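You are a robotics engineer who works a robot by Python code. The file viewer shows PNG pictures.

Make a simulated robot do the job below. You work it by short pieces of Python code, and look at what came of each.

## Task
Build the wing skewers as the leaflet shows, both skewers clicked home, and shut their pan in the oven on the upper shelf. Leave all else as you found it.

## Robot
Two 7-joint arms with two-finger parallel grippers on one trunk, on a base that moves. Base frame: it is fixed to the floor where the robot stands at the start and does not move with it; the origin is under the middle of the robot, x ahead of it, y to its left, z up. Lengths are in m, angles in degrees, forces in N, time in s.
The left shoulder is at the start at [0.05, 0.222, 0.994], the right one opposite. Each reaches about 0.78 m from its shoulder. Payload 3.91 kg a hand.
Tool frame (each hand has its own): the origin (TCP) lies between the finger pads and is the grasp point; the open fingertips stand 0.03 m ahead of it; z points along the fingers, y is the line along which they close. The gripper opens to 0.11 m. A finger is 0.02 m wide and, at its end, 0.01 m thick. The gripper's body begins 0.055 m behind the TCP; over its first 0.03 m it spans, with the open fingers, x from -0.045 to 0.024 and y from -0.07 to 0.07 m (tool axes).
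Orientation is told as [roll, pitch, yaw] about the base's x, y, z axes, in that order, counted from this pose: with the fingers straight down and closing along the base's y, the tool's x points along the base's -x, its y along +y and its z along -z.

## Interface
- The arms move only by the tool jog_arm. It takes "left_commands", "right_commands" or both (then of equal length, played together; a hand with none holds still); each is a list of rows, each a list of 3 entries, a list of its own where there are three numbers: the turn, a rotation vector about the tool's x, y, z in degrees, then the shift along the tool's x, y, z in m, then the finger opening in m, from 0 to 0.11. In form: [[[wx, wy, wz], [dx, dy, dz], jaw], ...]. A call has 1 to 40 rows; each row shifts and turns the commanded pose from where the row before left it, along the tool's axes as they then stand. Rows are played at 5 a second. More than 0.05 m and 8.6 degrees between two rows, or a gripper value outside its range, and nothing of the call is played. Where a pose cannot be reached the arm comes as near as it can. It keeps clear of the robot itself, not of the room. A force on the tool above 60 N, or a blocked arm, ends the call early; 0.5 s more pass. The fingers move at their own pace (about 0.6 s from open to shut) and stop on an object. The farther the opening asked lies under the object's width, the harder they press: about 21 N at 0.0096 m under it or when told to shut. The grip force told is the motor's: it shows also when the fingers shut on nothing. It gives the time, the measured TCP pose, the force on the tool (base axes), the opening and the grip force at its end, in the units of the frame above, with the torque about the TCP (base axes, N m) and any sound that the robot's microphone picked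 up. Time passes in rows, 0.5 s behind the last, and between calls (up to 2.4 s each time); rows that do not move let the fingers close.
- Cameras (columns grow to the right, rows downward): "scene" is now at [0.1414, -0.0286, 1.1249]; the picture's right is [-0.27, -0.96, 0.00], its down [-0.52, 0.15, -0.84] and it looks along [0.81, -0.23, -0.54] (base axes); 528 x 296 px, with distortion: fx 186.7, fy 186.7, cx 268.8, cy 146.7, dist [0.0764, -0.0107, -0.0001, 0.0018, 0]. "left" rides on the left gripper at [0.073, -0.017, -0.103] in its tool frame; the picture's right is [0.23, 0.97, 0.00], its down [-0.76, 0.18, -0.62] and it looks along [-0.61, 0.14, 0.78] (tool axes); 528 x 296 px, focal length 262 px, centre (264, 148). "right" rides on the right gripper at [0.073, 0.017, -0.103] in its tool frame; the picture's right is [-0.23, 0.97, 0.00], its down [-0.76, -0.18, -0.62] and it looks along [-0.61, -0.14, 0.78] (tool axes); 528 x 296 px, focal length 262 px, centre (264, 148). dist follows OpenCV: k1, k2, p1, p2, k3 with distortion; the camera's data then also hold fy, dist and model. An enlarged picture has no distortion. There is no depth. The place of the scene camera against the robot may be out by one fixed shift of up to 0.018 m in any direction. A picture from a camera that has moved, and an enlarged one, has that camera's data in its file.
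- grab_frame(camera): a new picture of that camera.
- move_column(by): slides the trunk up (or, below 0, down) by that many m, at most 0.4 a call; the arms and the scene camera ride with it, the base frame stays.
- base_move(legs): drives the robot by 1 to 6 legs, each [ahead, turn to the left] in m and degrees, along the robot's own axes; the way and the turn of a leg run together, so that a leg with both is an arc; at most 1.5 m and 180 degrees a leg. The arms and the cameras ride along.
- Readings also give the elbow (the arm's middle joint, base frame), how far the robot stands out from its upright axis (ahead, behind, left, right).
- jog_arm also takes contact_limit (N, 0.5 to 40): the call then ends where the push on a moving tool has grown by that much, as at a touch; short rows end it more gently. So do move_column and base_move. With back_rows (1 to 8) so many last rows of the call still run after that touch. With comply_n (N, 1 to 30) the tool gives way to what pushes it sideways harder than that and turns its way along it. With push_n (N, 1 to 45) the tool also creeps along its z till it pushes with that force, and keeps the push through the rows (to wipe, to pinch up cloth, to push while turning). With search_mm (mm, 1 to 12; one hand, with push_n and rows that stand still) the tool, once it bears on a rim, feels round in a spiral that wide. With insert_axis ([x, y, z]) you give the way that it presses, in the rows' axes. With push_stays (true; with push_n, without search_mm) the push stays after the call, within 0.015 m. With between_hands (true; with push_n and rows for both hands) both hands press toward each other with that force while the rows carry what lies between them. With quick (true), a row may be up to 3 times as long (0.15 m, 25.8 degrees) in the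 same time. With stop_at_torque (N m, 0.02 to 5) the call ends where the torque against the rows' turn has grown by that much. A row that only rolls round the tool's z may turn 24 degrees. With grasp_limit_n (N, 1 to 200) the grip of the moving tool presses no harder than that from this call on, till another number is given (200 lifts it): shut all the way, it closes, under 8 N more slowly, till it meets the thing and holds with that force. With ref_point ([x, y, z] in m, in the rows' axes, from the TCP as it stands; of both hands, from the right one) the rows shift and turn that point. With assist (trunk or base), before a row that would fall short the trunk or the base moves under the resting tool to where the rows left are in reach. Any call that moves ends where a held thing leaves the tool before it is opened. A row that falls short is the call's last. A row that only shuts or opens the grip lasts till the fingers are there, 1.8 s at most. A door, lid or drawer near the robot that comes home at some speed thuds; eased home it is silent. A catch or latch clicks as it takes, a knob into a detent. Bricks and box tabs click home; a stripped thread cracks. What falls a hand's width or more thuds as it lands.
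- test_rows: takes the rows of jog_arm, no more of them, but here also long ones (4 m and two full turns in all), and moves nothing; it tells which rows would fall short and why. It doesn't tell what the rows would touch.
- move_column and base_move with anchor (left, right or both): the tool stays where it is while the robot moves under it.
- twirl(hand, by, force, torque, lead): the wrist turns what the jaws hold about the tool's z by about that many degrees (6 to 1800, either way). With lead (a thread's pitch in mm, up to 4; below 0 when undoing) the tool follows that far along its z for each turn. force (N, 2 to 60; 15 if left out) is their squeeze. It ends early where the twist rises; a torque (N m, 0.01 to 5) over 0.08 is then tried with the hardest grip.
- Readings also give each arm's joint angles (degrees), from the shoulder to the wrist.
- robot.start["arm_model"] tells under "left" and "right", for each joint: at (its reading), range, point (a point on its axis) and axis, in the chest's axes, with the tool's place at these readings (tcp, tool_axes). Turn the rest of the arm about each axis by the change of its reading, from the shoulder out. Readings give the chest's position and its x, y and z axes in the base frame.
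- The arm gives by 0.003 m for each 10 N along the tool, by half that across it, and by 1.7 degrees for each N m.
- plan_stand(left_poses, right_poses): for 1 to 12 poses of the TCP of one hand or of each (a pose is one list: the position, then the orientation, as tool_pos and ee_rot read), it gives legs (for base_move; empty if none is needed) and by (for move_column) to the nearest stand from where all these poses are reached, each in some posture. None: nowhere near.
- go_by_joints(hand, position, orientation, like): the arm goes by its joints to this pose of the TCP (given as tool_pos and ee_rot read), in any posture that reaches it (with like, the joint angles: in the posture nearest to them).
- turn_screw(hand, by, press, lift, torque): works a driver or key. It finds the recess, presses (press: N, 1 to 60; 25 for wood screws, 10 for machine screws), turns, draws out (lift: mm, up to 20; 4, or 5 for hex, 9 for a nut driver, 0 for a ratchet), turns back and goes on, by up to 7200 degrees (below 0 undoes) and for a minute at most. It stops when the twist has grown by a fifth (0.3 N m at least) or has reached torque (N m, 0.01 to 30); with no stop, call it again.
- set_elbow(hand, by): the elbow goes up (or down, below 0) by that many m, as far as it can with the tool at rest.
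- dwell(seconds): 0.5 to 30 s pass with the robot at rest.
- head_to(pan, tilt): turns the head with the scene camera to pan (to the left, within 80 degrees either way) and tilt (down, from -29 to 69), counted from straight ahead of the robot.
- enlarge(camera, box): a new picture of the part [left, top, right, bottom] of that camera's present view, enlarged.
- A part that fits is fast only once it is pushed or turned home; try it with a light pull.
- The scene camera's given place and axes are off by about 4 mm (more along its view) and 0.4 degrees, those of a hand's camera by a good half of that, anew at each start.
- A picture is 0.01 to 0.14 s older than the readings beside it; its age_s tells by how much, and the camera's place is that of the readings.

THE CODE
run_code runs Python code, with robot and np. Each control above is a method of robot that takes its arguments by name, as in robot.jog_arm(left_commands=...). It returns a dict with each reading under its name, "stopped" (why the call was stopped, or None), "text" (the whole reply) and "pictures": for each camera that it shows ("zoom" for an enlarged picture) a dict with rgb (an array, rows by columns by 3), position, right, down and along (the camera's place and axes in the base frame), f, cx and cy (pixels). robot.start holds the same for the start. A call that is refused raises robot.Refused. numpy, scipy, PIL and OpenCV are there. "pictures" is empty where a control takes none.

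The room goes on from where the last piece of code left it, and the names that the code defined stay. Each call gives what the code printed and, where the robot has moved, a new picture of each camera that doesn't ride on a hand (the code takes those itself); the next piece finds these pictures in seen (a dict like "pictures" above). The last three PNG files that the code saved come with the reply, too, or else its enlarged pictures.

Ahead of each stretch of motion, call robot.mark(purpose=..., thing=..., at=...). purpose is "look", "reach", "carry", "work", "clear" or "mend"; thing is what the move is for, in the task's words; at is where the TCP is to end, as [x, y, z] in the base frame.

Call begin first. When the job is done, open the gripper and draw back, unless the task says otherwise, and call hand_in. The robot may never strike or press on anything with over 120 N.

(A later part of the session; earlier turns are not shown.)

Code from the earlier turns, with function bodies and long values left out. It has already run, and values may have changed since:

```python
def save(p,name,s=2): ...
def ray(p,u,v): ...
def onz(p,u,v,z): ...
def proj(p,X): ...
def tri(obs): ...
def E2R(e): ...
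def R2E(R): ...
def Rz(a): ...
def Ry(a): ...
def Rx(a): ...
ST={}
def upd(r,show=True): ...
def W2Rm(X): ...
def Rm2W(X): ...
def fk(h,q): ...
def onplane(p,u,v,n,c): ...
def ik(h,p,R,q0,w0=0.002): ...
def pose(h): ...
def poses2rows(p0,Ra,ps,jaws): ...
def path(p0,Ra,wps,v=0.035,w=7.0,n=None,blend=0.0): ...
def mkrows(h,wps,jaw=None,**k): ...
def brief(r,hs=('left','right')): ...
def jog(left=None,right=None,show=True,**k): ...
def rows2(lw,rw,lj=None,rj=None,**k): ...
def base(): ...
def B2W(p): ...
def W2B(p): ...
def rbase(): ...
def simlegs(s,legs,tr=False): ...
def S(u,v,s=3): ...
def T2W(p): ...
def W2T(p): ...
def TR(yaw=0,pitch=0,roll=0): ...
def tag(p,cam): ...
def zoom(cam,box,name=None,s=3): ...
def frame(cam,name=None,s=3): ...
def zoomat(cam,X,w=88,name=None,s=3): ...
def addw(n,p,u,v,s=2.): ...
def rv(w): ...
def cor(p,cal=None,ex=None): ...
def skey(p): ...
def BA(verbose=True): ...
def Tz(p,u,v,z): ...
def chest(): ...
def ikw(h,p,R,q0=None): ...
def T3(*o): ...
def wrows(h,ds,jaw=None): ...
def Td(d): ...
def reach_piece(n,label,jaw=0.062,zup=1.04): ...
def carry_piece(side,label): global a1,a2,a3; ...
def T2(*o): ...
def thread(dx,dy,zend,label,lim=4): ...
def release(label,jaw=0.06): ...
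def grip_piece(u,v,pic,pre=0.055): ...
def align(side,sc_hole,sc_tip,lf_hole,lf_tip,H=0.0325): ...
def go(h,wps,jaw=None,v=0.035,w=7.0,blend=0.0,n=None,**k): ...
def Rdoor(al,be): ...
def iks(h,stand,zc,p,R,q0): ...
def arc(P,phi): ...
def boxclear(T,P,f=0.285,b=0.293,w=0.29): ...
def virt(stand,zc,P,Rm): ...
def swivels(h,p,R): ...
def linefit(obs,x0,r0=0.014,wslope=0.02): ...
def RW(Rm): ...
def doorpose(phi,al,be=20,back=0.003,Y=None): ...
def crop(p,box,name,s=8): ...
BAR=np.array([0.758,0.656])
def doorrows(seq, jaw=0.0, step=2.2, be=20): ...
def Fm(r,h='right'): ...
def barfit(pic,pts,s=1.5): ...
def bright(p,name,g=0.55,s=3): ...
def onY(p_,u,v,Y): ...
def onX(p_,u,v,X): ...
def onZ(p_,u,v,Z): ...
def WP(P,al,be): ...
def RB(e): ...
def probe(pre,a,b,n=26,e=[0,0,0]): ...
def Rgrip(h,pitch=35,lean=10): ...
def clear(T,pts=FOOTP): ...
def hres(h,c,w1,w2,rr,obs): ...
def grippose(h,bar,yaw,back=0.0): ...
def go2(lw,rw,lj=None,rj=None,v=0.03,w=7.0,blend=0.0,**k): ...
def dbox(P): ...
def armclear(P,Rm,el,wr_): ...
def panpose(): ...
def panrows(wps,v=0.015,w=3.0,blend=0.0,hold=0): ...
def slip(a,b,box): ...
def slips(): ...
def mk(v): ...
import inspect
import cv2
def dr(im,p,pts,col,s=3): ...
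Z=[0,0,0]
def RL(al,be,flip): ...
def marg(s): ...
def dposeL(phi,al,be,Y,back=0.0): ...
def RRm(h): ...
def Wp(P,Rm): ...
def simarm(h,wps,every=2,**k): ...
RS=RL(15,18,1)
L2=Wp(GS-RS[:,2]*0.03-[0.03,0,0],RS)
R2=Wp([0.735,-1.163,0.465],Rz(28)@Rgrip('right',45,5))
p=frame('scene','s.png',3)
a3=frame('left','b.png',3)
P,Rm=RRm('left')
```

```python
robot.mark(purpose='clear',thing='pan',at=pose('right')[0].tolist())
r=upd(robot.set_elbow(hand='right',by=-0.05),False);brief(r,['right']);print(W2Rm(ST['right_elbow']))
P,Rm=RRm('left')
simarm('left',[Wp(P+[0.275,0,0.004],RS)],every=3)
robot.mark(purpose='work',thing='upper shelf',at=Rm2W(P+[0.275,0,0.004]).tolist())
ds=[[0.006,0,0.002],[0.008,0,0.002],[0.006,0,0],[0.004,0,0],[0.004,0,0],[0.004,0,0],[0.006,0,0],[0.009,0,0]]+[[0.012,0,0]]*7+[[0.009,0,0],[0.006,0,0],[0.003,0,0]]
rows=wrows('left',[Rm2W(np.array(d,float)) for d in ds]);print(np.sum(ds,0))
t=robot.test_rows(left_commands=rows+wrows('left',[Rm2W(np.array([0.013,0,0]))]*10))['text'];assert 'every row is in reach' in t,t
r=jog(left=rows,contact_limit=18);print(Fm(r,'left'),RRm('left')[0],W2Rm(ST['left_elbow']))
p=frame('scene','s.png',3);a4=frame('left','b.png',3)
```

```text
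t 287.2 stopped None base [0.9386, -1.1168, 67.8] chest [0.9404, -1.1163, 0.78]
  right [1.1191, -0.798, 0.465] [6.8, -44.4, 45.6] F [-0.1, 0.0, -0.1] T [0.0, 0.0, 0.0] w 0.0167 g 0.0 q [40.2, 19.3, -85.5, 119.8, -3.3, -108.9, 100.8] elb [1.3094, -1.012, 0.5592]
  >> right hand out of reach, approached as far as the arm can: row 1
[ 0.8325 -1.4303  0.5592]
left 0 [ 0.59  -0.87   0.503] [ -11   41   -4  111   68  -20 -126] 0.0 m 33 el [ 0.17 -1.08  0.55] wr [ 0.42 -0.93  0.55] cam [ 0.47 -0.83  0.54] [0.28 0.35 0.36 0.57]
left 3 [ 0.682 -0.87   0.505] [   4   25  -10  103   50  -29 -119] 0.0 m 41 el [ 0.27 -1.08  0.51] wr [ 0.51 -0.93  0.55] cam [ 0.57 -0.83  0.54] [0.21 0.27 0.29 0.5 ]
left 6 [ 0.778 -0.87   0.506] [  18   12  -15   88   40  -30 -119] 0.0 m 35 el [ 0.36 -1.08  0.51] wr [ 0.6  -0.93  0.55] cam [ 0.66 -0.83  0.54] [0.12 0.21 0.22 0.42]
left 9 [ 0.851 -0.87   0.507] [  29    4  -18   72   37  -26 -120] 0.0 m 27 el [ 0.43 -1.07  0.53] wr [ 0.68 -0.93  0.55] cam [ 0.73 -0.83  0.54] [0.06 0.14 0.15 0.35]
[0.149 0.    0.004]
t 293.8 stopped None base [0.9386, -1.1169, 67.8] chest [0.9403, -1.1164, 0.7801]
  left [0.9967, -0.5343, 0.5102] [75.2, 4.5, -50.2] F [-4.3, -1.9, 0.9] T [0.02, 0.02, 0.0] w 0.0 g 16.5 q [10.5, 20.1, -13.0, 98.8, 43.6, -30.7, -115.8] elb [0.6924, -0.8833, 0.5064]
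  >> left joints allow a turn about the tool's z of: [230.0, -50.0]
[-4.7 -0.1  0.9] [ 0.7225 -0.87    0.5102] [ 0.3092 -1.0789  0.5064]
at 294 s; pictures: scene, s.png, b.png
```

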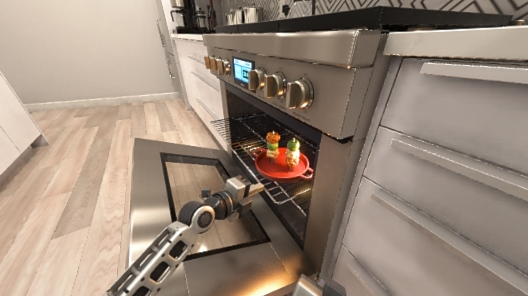

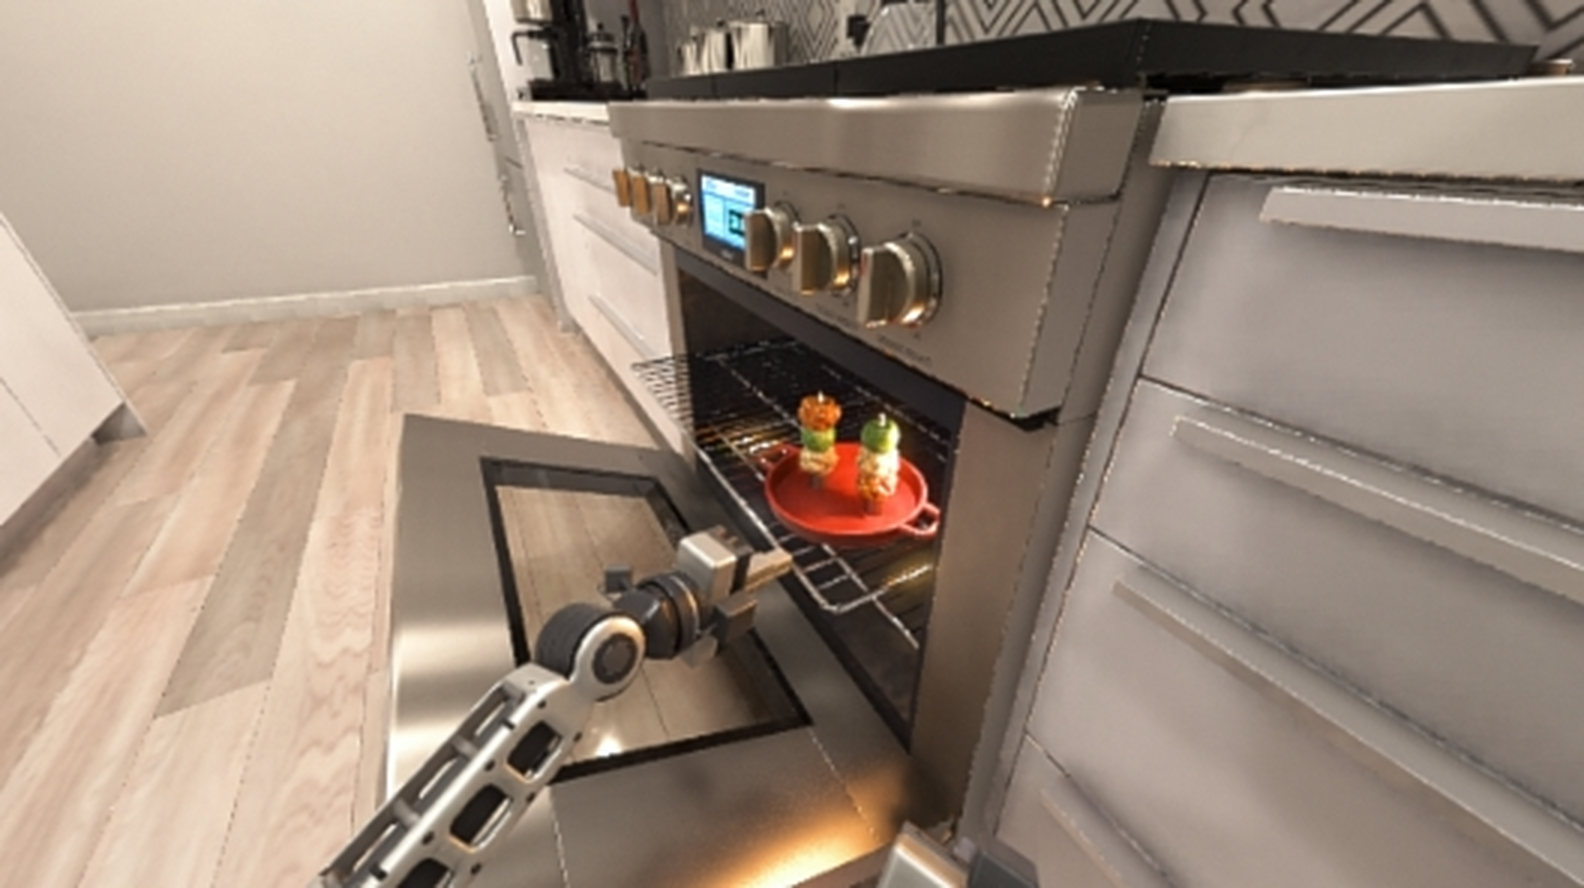

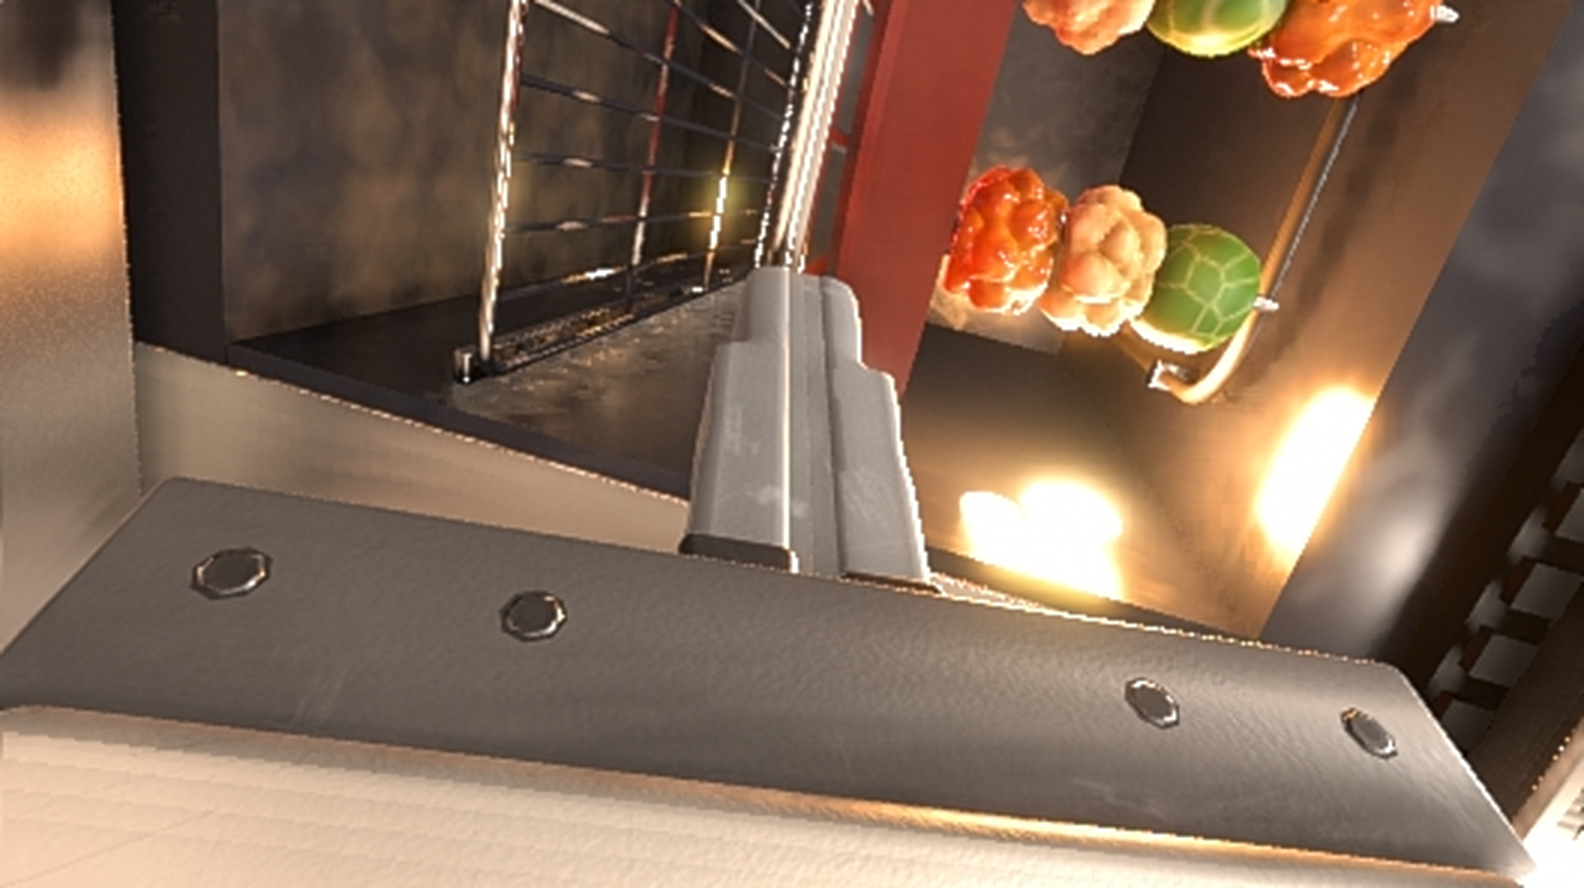

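```python
for X in(0.92,0.95,0.98,1.01,1.04):
    print(X,onX(a3,1222,150,X).round(3),onX(a4,1305,190,X).round(3),onX(a4,1293,190,X).round(3))
print(W2Rm(T3((p,882,412),(a4,1280,305))[0]),W2Rm(T3((p,820,391),(a4,1459,16))[0]))
print(W2Rm(T3((a3,1122,333),(a4,1163,376))[0]))
```

```text
0.92 [ 0.92  -0.78   0.648] [ 0.92  -0.803  0.645] [ 0.92  -0.804  0.641]
0.95 [ 0.95  -0.776  0.657] [ 0.95  -0.8    0.656] [ 0.95  -0.801  0.652]
0.98 [ 0.98  -0.773  0.665] [ 0.98  -0.797  0.667] [ 0.98  -0.798  0.663]
1.01 [ 1.01  -0.769  0.673] [ 1.01  -0.794  0.678] [ 1.01  -0.795  0.674]
1.04 [ 1.04  -0.766  0.682] [ 1.04  -0.791  0.69 ] [ 1.04  -0.792  0.684]
[ 0.8786 -0.8439  0.6324] [ 0.8457 -0.7671  0.6323]
[ 1.0734 -0.8973  0.6703]
at 294 s; pictures: none, as the robot has not moved
```

```python
r=upd(robot.set_elbow(hand='left',by=0.03),False);brief(r,['left']);print(W2Rm(ST['left_elbow']))
ds=[[0.004,0,0]]+[[0.005,0,-0.0001]]*22+[[0.003,0,0]]*2+[[0.002,0,0]]*10
rows=wrows('left',[Rm2W(np.array(d,float)) for d in ds]);print(np.sum(ds,0))
t=robot.test_rows(left_commands=rows)['text'];assert 'every row is in reach' in t,t
r=jog(left=rows,contact_limit=8);print(Fm(r,'left'),RRm('left')[0],W2Rm(ST['left_elbow']))
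p=frame('scene','s.png',3);a5=frame('left','b.png',3)
```

```text
t 294.7 stopped None base [0.9386, -1.1168, 67.8] chest [0.9404, -1.1163, 0.7796]
  left [0.9985, -0.5338, 0.5111] [75.4, 4.4, -50.1] F [-2.1, 0.3, -0.6] T [-0.02, 0.05, 0.01] w 0.0 g 16.3 q [14.8, 31.0, -25.3, 98.7, 34.9, -22.9, -95.0] elb [0.65, -0.8511, 0.5317]
[ 0.282  -1.0331  0.5317]
[ 0.14    0.     -0.0022]
t 302.0 stopped None base [0.9386, -1.1168, 67.8] chest [0.9403, -1.1165, 0.7796]
  left [1.1267, -0.4825, 0.5111] [75.7, 4.4, -50.4] F [-4.7, -1.7, 1.7] T [0.01, -0.08, -0.06] w 0.0 g 16.5 q [34.5, 11.7, -33.1, 70.7, 28.9, -19.7, -96.7] elb [0.7749, -0.8005, 0.5507]
  >> left joints allow a turn about the tool's z of: [240.0, -20.0]
[-5.   0.2  1.7] [ 0.8624 -0.8709  0.5111] [ 0.4168 -1.0332  0.5507]
at 302 s; pictures: scene, s.png, b.png
```

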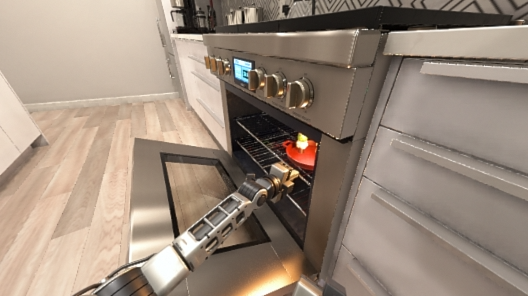

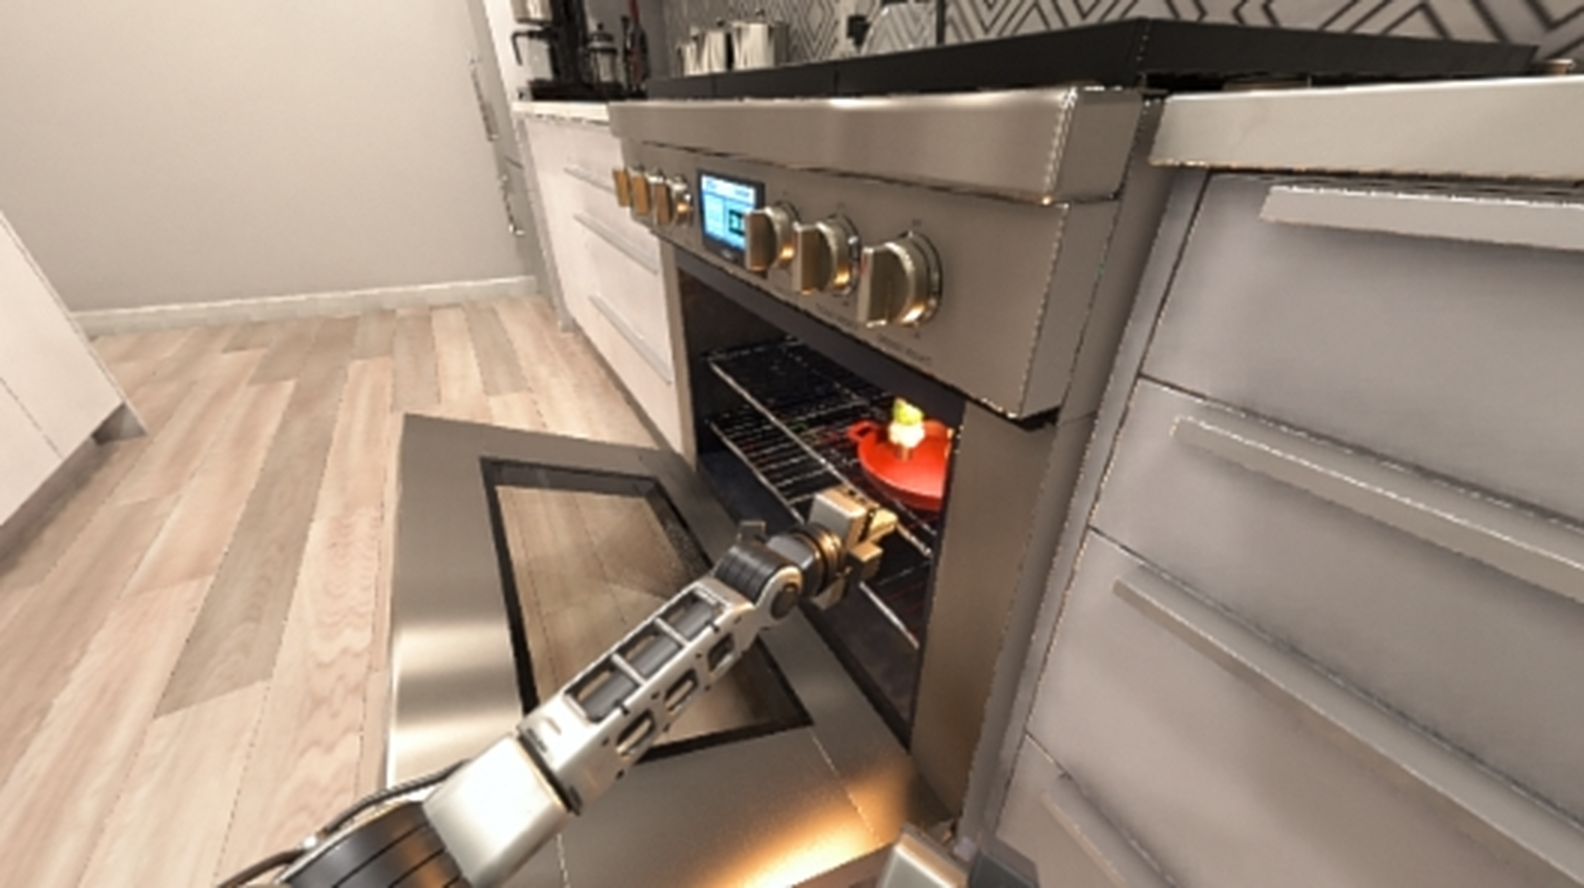

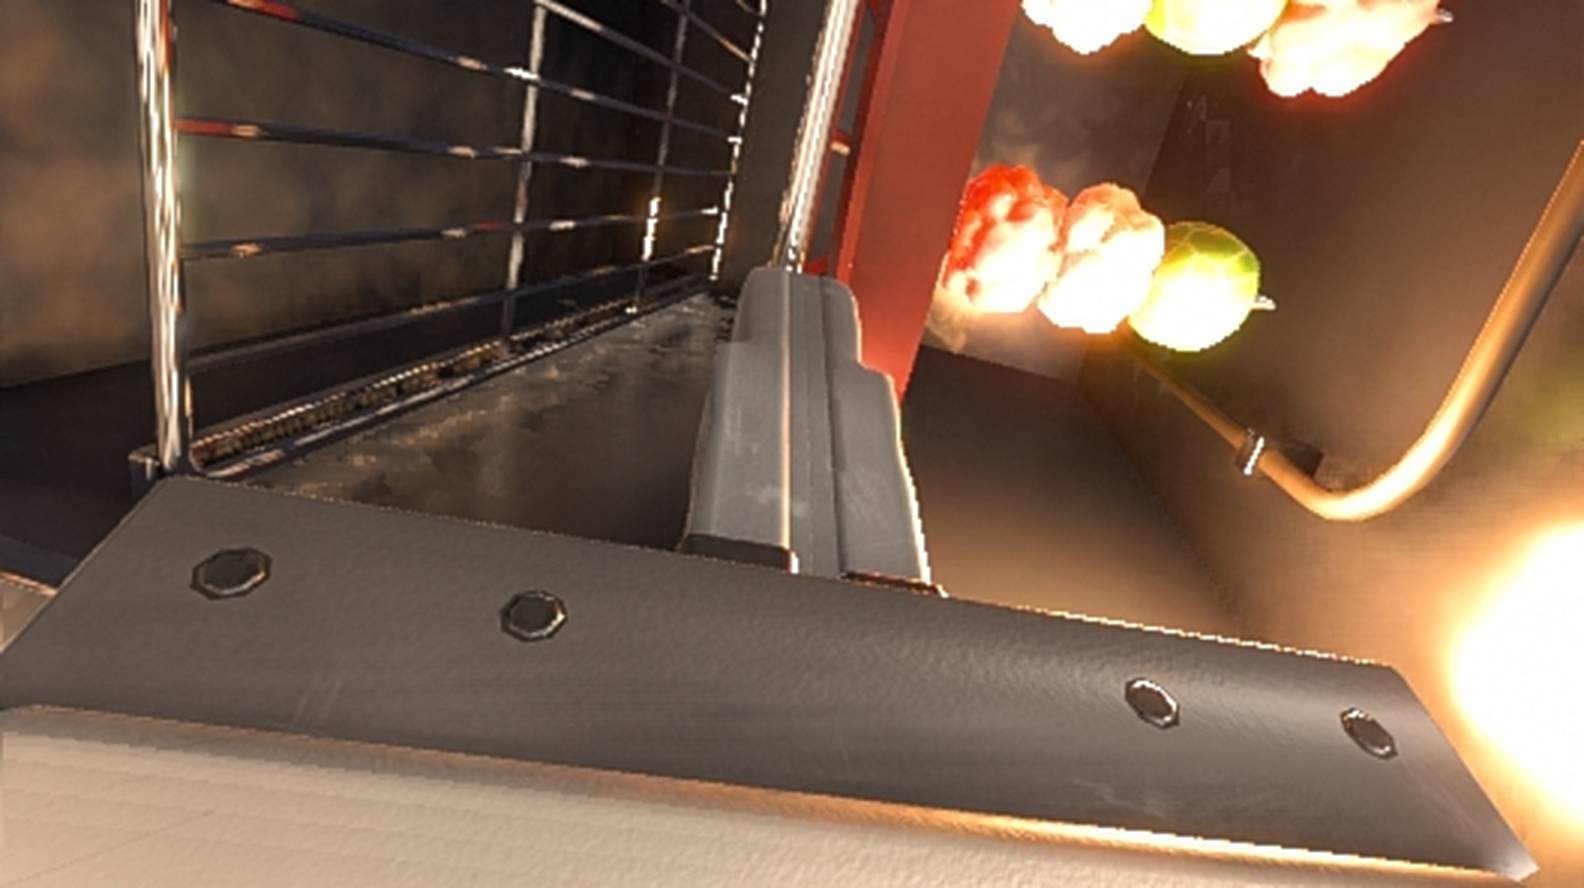

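```python
rows=wrows('left',[Rm2W(np.array([0.0015,0,0]))]*12)
r=jog(left=rows,contact_limit=6);print(Fm(r,'left'),RRm('left')[0],W2Rm(ST['left_elbow']))
a6=frame('left','b.png',2)
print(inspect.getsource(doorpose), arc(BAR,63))
p=frame('scene');print(onY(p,404,415,-0.16),onZ(p,404,415,0.449),onZ(p,393,760,0.449))
```

```text
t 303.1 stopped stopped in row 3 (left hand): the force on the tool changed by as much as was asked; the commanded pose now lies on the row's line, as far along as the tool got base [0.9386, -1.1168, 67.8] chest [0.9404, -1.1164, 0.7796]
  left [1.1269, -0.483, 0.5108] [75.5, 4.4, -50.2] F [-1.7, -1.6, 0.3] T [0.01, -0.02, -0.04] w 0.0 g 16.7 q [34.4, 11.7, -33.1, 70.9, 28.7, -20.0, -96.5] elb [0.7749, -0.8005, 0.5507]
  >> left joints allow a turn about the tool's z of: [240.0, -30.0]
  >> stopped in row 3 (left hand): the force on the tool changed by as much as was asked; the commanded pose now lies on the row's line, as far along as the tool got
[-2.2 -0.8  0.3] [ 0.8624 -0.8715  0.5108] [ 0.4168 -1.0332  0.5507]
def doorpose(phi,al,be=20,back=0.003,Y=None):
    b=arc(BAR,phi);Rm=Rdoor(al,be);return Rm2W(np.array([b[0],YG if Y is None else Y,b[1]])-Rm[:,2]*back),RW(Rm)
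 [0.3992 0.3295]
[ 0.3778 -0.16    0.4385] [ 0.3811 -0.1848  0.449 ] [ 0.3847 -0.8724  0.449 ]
at 303 s; pictures: scene, b.png
```

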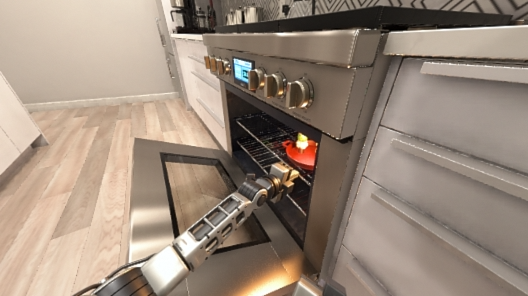

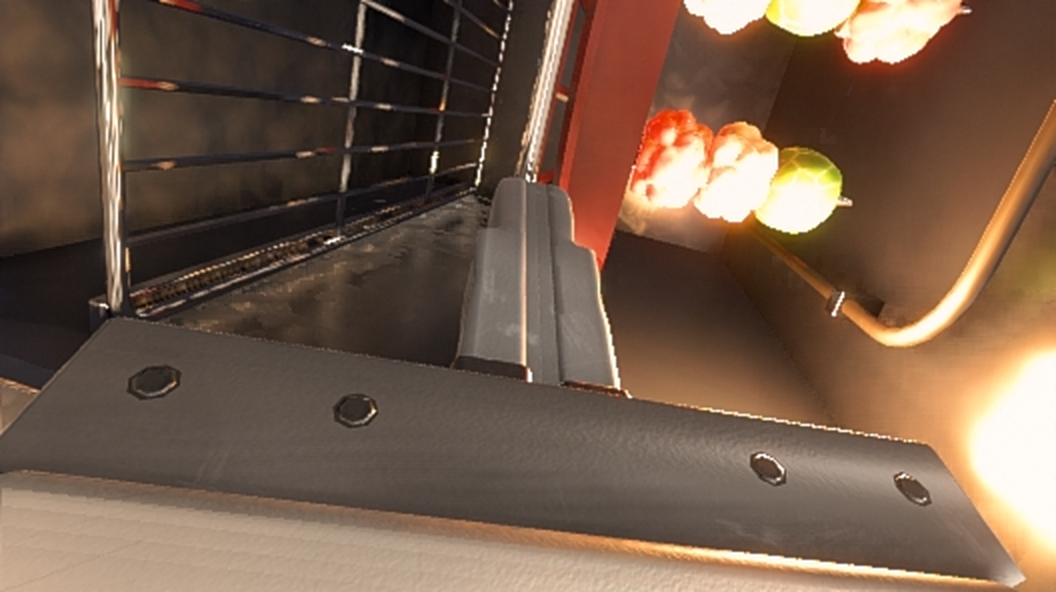

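```python
YD=-0.78;BE=15
Pd,Rd=dposeL(63,17,BE,YD,0.10);print(Pd)
W=[Wp([0.62,-0.84,0.545],RS),Wp([0.36,-0.785,0.565],Rd),Wp([0.285,-0.79,0.50],Rd),Wp([0.29,-0.80,0.39],Rd),Wp(Pd,Rd)]
simarm('left',W,blend=0.04)
rows=mkrows('left',W,0.06,v=0.04,blend=0.04);print(len(rows),robot.test_rows(left_commands=rows)['text'])
ps=[Wp(*dposeL(f,a_,BE,YD,0)) for f,a_ in((63,17),(54,22),(45,27),(32,28),(20,30),(10,30),(0,30))]+[Wp(*dposeL(0,30,BE,YD,0.08))]
print(robot.test_rows(left_commands=rows+poses2rows(*W[-1],ps,[0.06]*len(ps)))['text'])
```

```text
[ 0.3068 -0.8059  0.3577]
left 0 [ 0.848 -0.87   0.513] [ 33  13 -32  74  29 -21 -96] 0.0 m 36 el [ 0.41 -1.03  0.54] wr [ 0.67 -0.93  0.56] cam [ 0.73 -0.83  0.54] [0.06 0.14 0.15 0.35]
left 2 [ 0.786 -0.862  0.522] [ 26  23 -30  88  32 -24 -95] 0.0 m 46 el [ 0.34 -1.02  0.54] wr [ 0.61 -0.92  0.57] cam [ 0.67 -0.82  0.55] [0.11 0.19 0.2  0.41]
left 4 [ 0.72  -0.853  0.531] [ 19  35 -27  98  38 -23 -93] 0.0 m 46 el [ 0.28 -1.01  0.55] wr [ 0.55 -0.91  0.58] cam [ 0.6  -0.82  0.56] [0.17 0.23 0.24 0.46]
left 6 [ 0.654 -0.844  0.54 ] [ 11  48 -24 106  46 -18 -92] 0.0 m 38 el [ 0.21 -1.01  0.58] wr [ 0.48 -0.9   0.59] cam [ 0.54 -0.81  0.57] [0.21 0.28 0.29 0.51]
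left 8 [ 0.588 -0.833  0.547] [  2  66 -23 110  54  -5 -89] 0.0 m 34 el [ 0.15 -0.99  0.65] wr [ 0.41 -0.89  0.59] cam [ 0.47 -0.79  0.58] [0.25 0.33 0.35 0.56]
left 10 [ 0.523 -0.819  0.552] [ -8  86 -25 110  61  15 -84] 0.0 m 34 el [ 0.12 -0.98  0.75] wr [ 0.35 -0.87  0.6 ] cam [ 0.41 -0.78  0.58] [0.3  0.39 0.4  0.57]
left 12 [ 0.457 -0.806  0.558] [-10 102 -38 107  64  36 -78] 0.0 m 37 el [ 0.13 -0.97  0.83] wr [ 0.28 -0.86  0.61] cam [ 0.34 -0.76  0.59] [0.36 0.45 0.46 0.56]
left 14 [ 0.392 -0.792  0.562] [-11 109 -48 100  61  51 -71] 0.0 m 38 el [ 0.14 -0.98  0.86] wr [ 0.22 -0.84  0.61] cam [ 0.28 -0.75  0.6 ] [0.42 0.51 0.52 0.55]
left 16 [ 0.334 -0.787  0.542] [-14 107 -54  91  58  62 -69] 0.0 m 40 el [ 0.14 -0.97  0.85] wr [ 0.16 -0.84  0.6 ] cam [ 0.22 -0.74  0.58] [0.48 0.57 0.57 0.56]
left 18 [ 0.293 -0.791  0.494] [-16  98 -55  80  53  67 -68] 0.0 m 48 el [ 0.13 -0.98  0.8 ] wr [ 0.12 -0.84  0.55] cam [ 0.18 -0.75  0.53] [0.53 0.62 0.59 0.57]
left 20 [ 0.288 -0.796  0.43 ] [-13  85 -54  69  43  66 -66] 0.0 m 49 el [ 0.12 -0.99  0.73] wr [ 0.11 -0.85  0.48] cam [ 0.17 -0.75  0.47] [0.57 0.65 0.61 0.58]
left 22 [ 0.3   -0.804  0.371] [ -6  72 -55  57  34  65 -64] 0.0 m 50 el [ 0.13 -1.    0.67] wr [ 0.12 -0.85  0.42] cam [ 0.19 -0.76  0.41] [0.59 0.67 0.6  0.58]
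left 23 [ 0.307 -0.806  0.358] [ -5  69 -55  55  33  65 -64] 0.0 m 50 el [ 0.13 -1.01  0.66] wr [ 0.13 -0.86  0.41] cam [ 0.19 -0.76  0.39] [0.59 0.67 0.6  0.57]
21 every row is in reach
every row is in reach
at 303 s; pictures: scene
```

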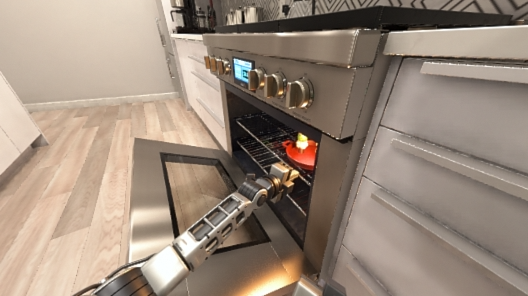

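```python
Pd,Rd=dposeL(63,12,BE,YD,0.085);print(Pd)
W=[Wp([0.62,-0.84,0.55],RS),Wp([0.36,-0.785,0.57],Rd),Wp([0.285,-0.79,0.505],Rd),Wp([0.29,-0.80,0.38],Rd),Wp(Pd,Rd)]
rows=mkrows('left',W,0.055,v=0.036,blend=0.04)
for k in range(2): rows[k][2]=0.0
t=robot.test_rows(left_commands=rows)['text'];assert 'every row is in reach' in t,t
robot.mark(purpose='reach',thing='oven door handle',at=Rm2W(dposeL(63,12,BE,YD)[0]).tolist())
r=jog(left=rows);print(RRm('left')[0],W2Rm(ST['left_elbow']))
p=frame('scene','s.png',3);a7=frame('left');im=cv2.resize(a7['rgb'],None,fx=3,fy=3,interpolation=cv2.INTER_CUBIC).copy()
b_=arc(BAR,63)
for dz in(-0.014,0,0.014): dr(im,cor(a7),[(b_[0],y,b_[1]+dz) for y in(-1.0,-0.72)],(0,255,0))
save(im,'b.png',1)
zoom('scene',[255,105,343,180],'a.png',2)
```

```text
[ 0.3189 -0.802   0.3466]
t 308.2 stopped None base [0.9386, -1.1168, 67.8] chest [0.9404, -1.1163, 0.7796]
  left [0.5953, -0.6229, 0.3439] [78.5, 3.1, -53.5] F [0.5, 0.7, 0.7] T [-0.01, -0.01, 0.03] w 0.0549 g 0.0 q [0.8, 60.6, -55.9, 41.4, 28.7, 72.5, -59.7] elb [0.5262, -0.8758, 0.6194]
  >> left joints allow a turn about the tool's z of: [120.0, -240.0]
[ 0.3172 -0.8011  0.3439] [ 0.158  -1.0094  0.6194]
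at 308 s; pictures: scene, s.png, b.png, a.png
```

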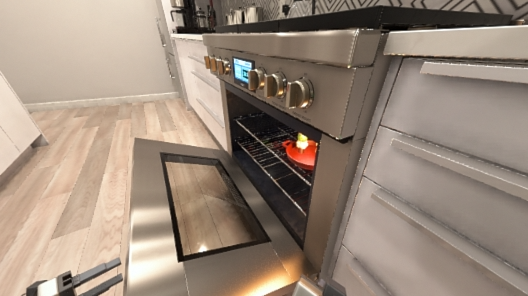

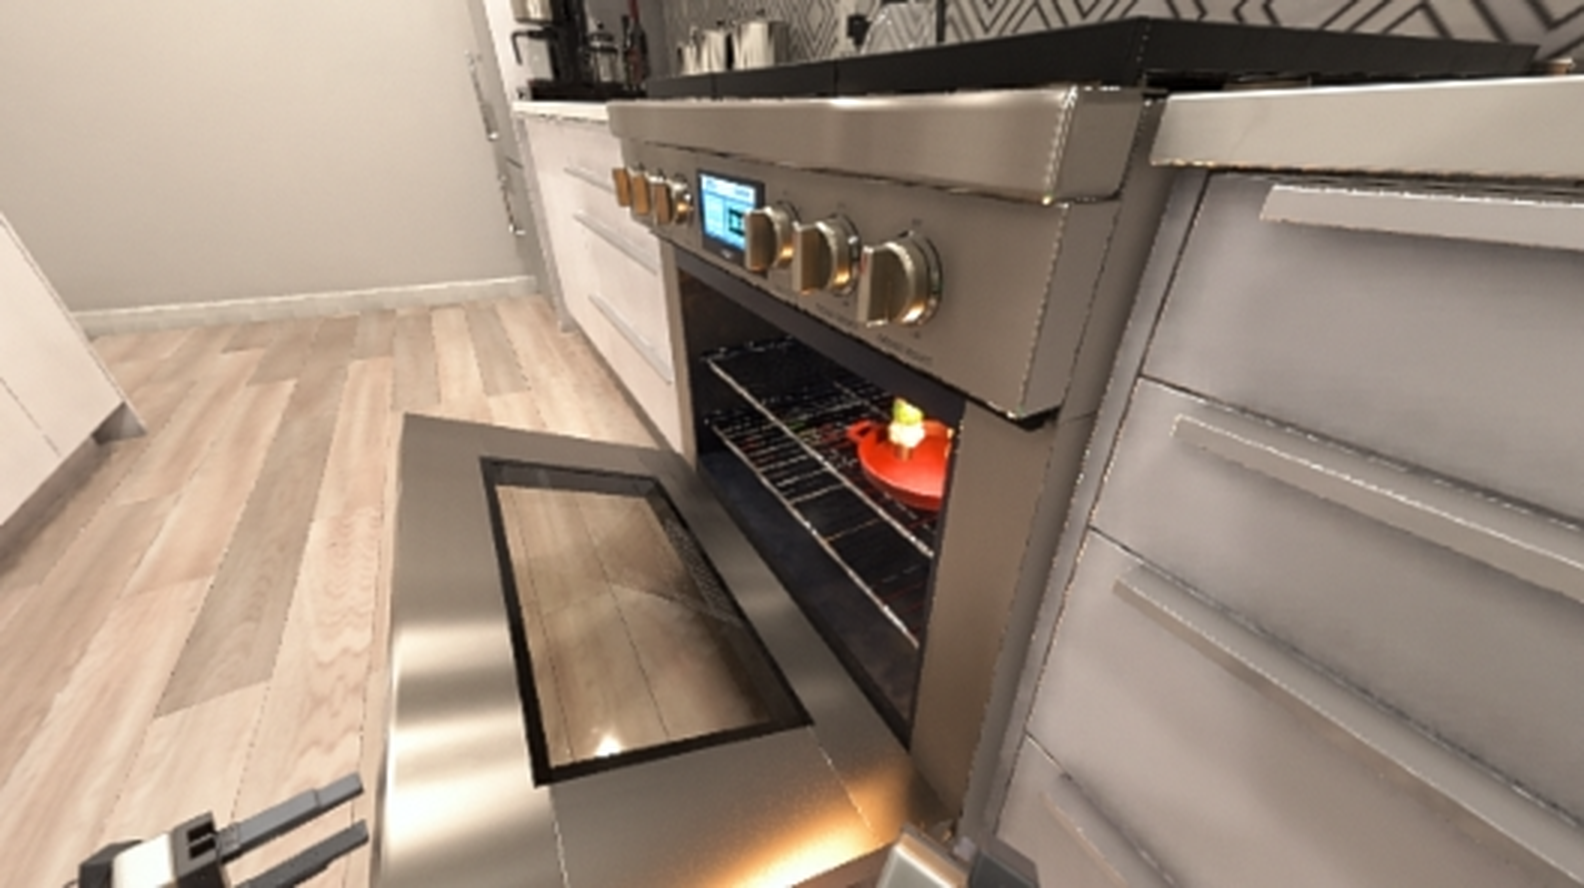

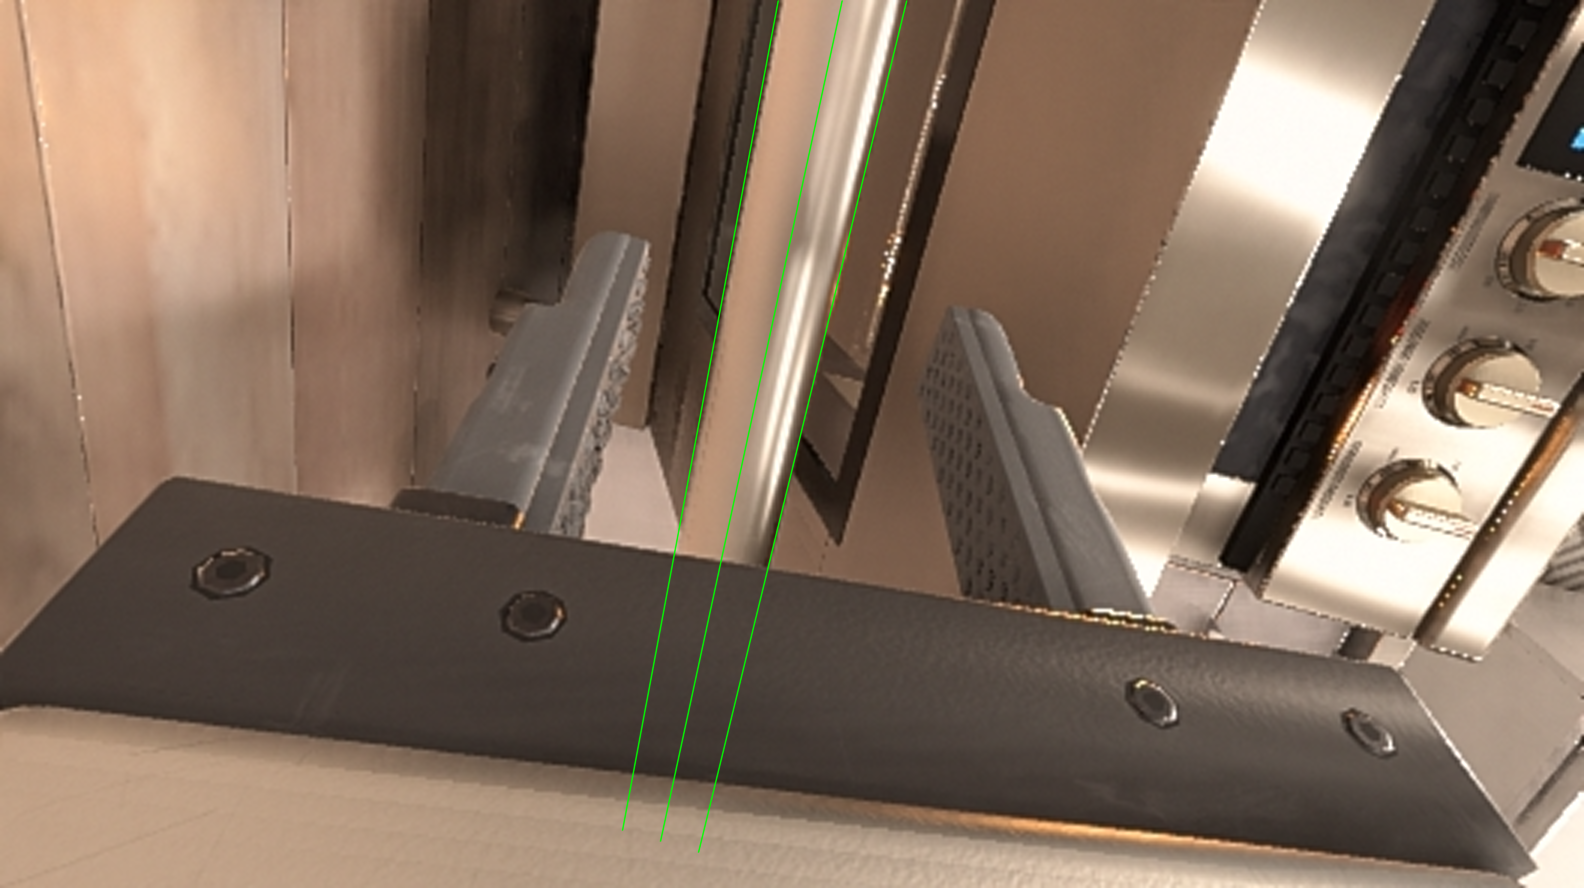

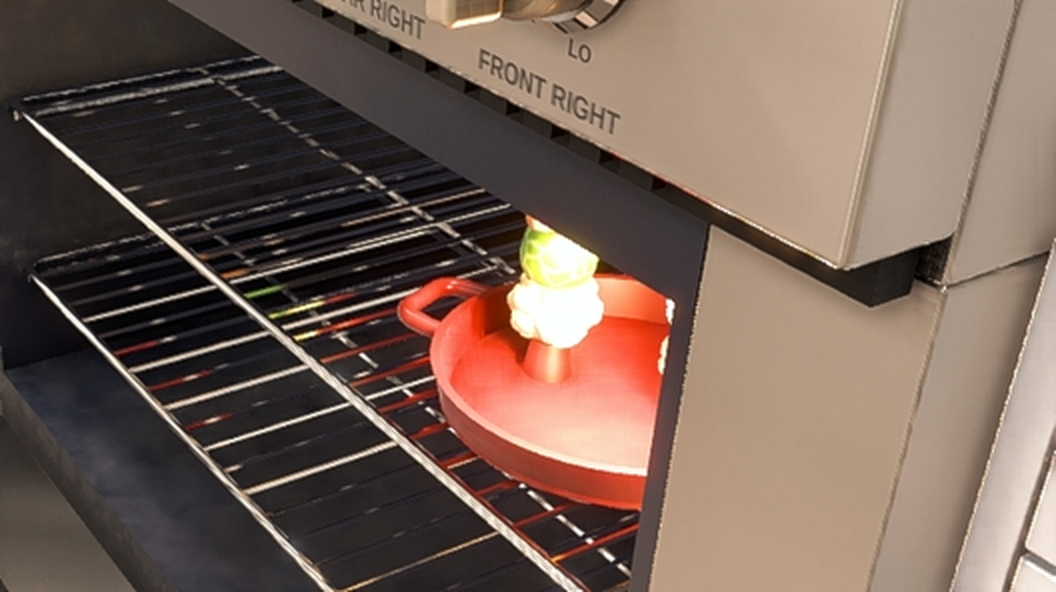

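```python
Pg,Rg=dposeL(63,12,BE,YD,0.003)
ps=path(*W[-1],[Wp(Pg+[0,0,0.001],Rg)],v=0.02)
rows=poses2rows(*W[-1],ps,[0.055]*(len(ps)-2)+[0.045]*2)
r=jog(left=rows);print(RRm('left')[0],Fm(r,'left'))
assert np.linalg.norm(r['left_contact_force'])<3
r=jog(left=[[Z,Z,0.023]]);print(RRm('left')[0],Fm(r,'left'))
assert 0.022<r['left_width']<0.03
def doorrowsL(seq,jaw,step=2.0):
    f=np.array([s[0] for s in seq],float);al=np.array([s[1] for s in seq],float)
    n=int(np.ceil(abs(f[-1]-f[0])/step))+2
    sp=np.minimum(np.minimum(np.arange(1,n+1),np.arange(n,0,-1))/3,1);u=np.cumsum(sp)/sp.sum()
    ph=f[0]+(f[-1]-f[0])*u
    ps=[Wp(*dposeL(x,np.interp(-x,-f,al),BE,YD,0.003)) for x in ph]
    return poses2rows(*Wp(*dposeL(f[0],al[0],BE,YD,0.003)),ps,[jaw]*n)
rows=doorrowsL([(63,12),(45,22),(30,24)],0.023)
t=robot.test_rows(left_commands=rows+doorrowsL([(30,24),(0,24)],0.023))['text'];assert 'every row is in reach' in t,t
robot.mark(purpose='work',thing='oven door',at=Rm2W(dposeL(0,24,BE,YD,0.003)[0]).tolist())
r=jog(left=rows);print(RRm('left')[0],dposeL(30,24,BE,YD,0.003)[0],Fm(r,'left'),W2Rm(ST['left_elbow']))
p=frame('scene','s.png',3);a8=frame('left','b.png',2)
```

```text
t 309.9 stopped None base [0.9386, -1.1168, 67.8] chest [0.9404, -1.1164, 0.7796]
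  left [0.6597, -0.5727, 0.3282] [78.5, 3.1, -53.5] F [0.0, -0.2, -1.0] T [0.0, -0.03, 0.02] w 0.0447 g 0.1 q [11.4, 53.8, -57.2, 39.1, 22.6, 64.2, -57.2] elb [0.5598, -0.8534, 0.5975]
  >> left joints allow a turn about the tool's z of: [120.0, -230.0]
[ 0.3958 -0.7788  0.3282] [-0.1 -0.2 -1. ]
t 310.4 stopped None base [0.9386, -1.1168, 67.8] chest [0.9404, -1.1164, 0.7796]
  left [0.6601, -0.5725, 0.3286] [78.6, 3.1, -53.5] F [1.8, -0.4, 1.5] T [-0.02, -0.03, 0.0] w 0.028 g 10.2 q [11.3, 53.9, -57.2, 39.2, 22.6, 64.2, -57.2] elb [0.5598, -0.8534, 0.5975]
  >> left_mean force: [0.5, -0.84, 1.44]
  >> right_mean force: [0.21, 0.04, 0.15]
  >> left joints allow a turn about the tool's z of: [120.0, -230.0]
[ 0.3962 -0.7788  0.3286] [ 0.1 -1.   1.4]
t 314.6 stopped None base [0.9386, -1.1168, 67.8] chest [0.9403, -1.1161, 0.7795]
  left [0.79, -0.5194, 0.5516] [66.5, 6.2, -54.1] F [-2.7, 1.9, -4.2] T [0.0, 0.03, 0.08] w 0.0281 g 11.1 q [39.6, 83.9, -65.1, 101.6, -9.9, 9.5, -11.4] elb [0.4978, -0.8374, 0.7496]
  >> left joints allow a turn about the tool's z of: [210.0, -230.0]
[ 0.5365 -0.7785  0.5516] [ 0.539  -0.7808  0.5526] [-1.8  2.8 -4.2] [ 0.1462 -0.9632  0.7496]
at 315 s; pictures: scene, s.png, b.png
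```

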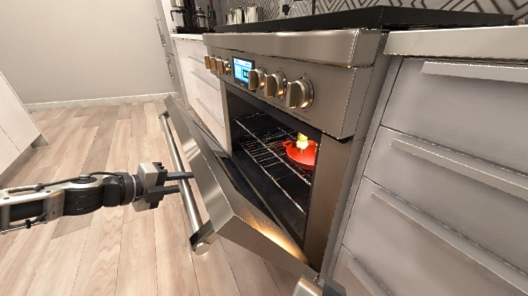

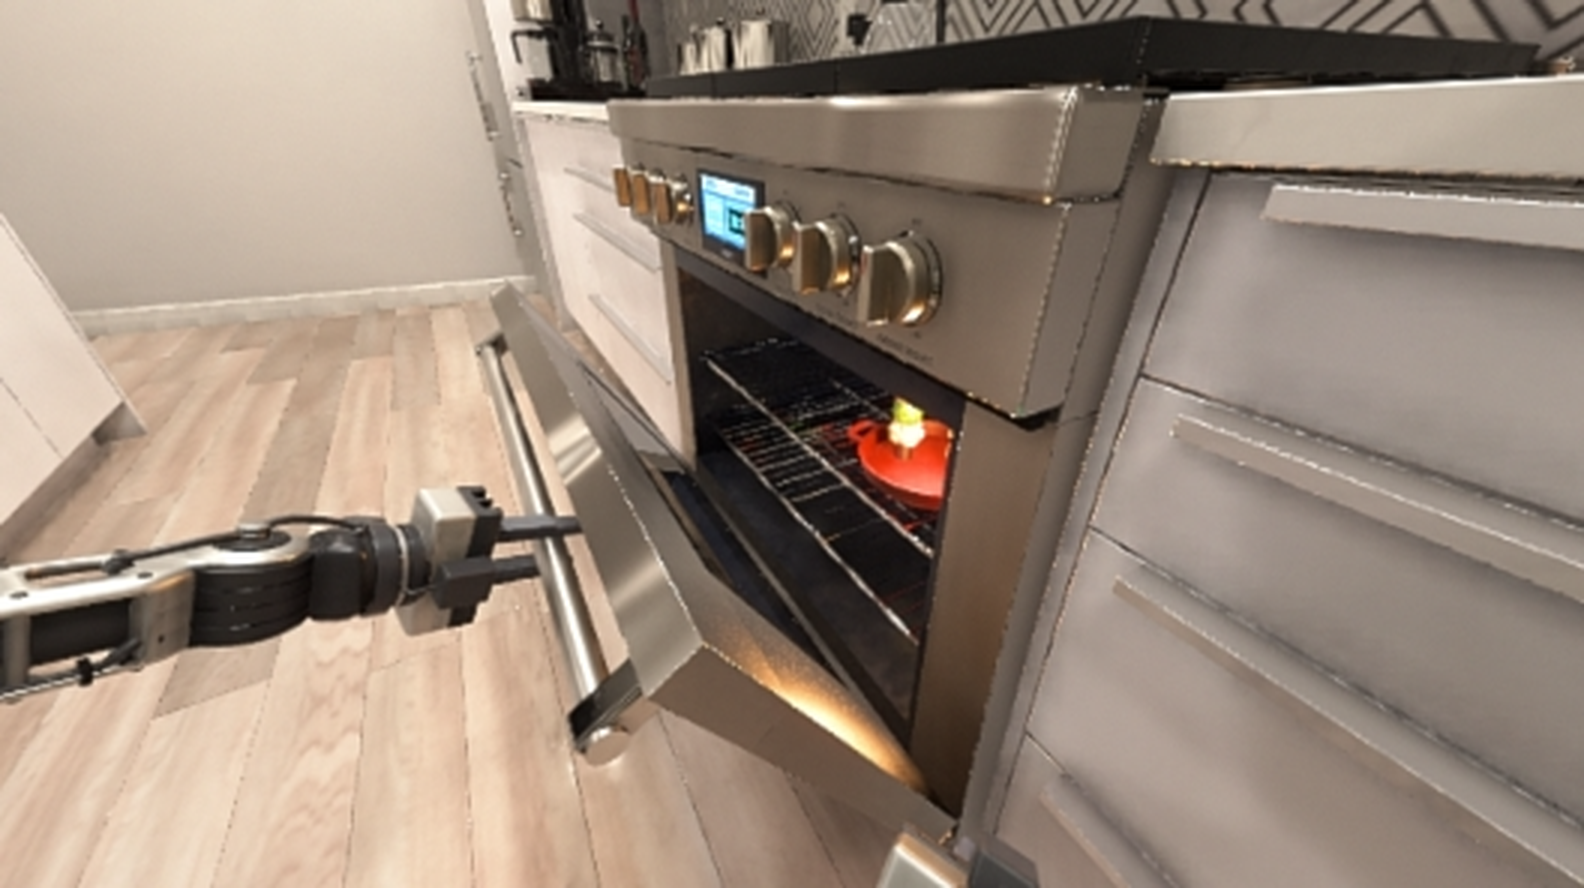

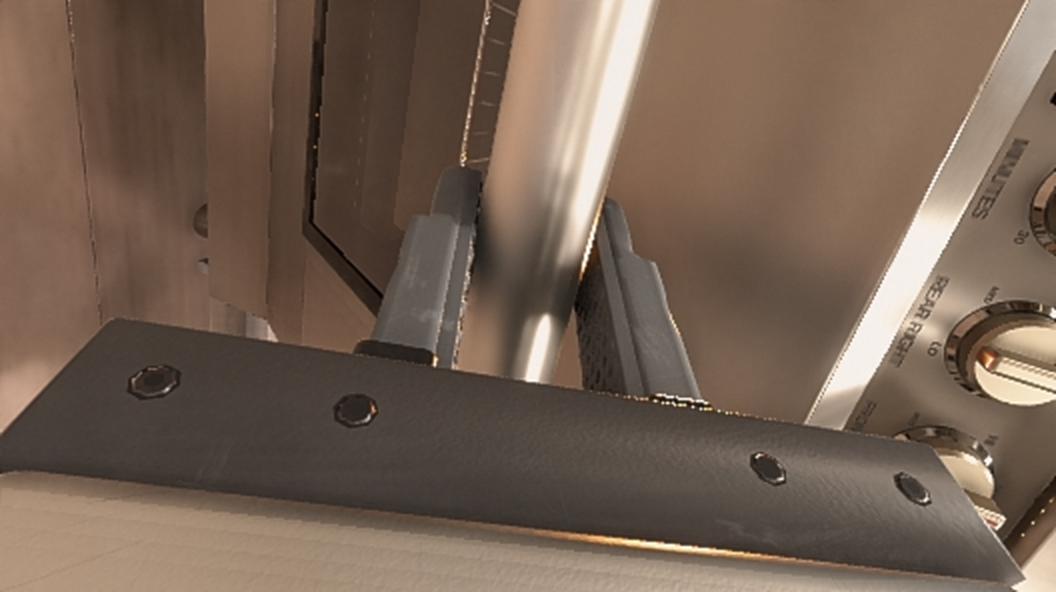

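```python
r=jog(left=doorrowsL([(30,24),(3,24)],0.023));print(RRm('left')[0],dposeL(3,24,BE,YD,0.003)[0],Fm(r,'left'),W2Rm(ST['left_elbow']))
assert np.linalg.norm(r['left_contact_force'])<15 and r['stopped'] is None
r=jog(left=doorrowsL([(3,24),(-2,24)],0.023,step=0.3),contact_limit=8);print(RRm('left')[0],dposeL(0,24,BE,YD,0.003)[0],Fm(r,'left'),W2Rm(ST['left_elbow']))
p=frame('scene','s.png',3);a9=frame('left','b.png',2);zoom('scene',[290,110,378,170],'a.png',2)
```

```text
t 318.2 stopped None base [0.9386, -1.1168, 67.8] chest [0.9405, -1.116, 0.7796]
  left [0.9717, -0.4471, 0.6486] [66.7, 5.9, -54.5] F [1.9, 5.2, -2.8] T [-0.01, 0.08, 0.0] w 0.0277 g 10.7 q [113.9, 47.7, -136.3, 90.4, -42.3, -4.5, 54.5] elb [0.6327, -0.7204, 0.8534]
  >> left joints allow a turn about the tool's z of: [260.0, -250.0]
[ 0.7321 -0.7798  0.6486] [ 0.7316 -0.7808  0.652 ] [ 3.7  4.1 -2.8] [ 0.3152 -0.9055  0.8534]
t 320.8 stopped stopped in row 10 (left hand): the force on the tool changed by as much as was asked; the commanded pose now lies on the row's line, as far along as the tool got base [0.9386, -1.1168, 67.8] chest [0.9406, -1.116, 0.7796]
  left [0.9912, -0.4406, 0.655] [66.9, 5.8, -54.5] F [5.4, 7.8, -2.6] T [0.04, 0.03, 0.01] w 0.0281 g 10.9 q [113.2, 43.8, -135.5, 87.3, -40.6, -4.5, 55.3] elb [0.6535, -0.7121, 0.8562]
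  >> left joints allow a turn about the tool's z of: [260.0, -250.0]
  >> stopped in row 10 (left hand): the force on the tool changed by as much as was asked; the commanded pose now lies on the row's line, as far along as the tool got
[ 0.7526 -0.7811  0.655 ] [ 0.7554 -0.7808  0.6572] [ 7.9  5.2 -2.6] [ 0.3376 -0.9056  0.8562]
at 321 s; pictures: scene, s.png, b.png, a.png
```

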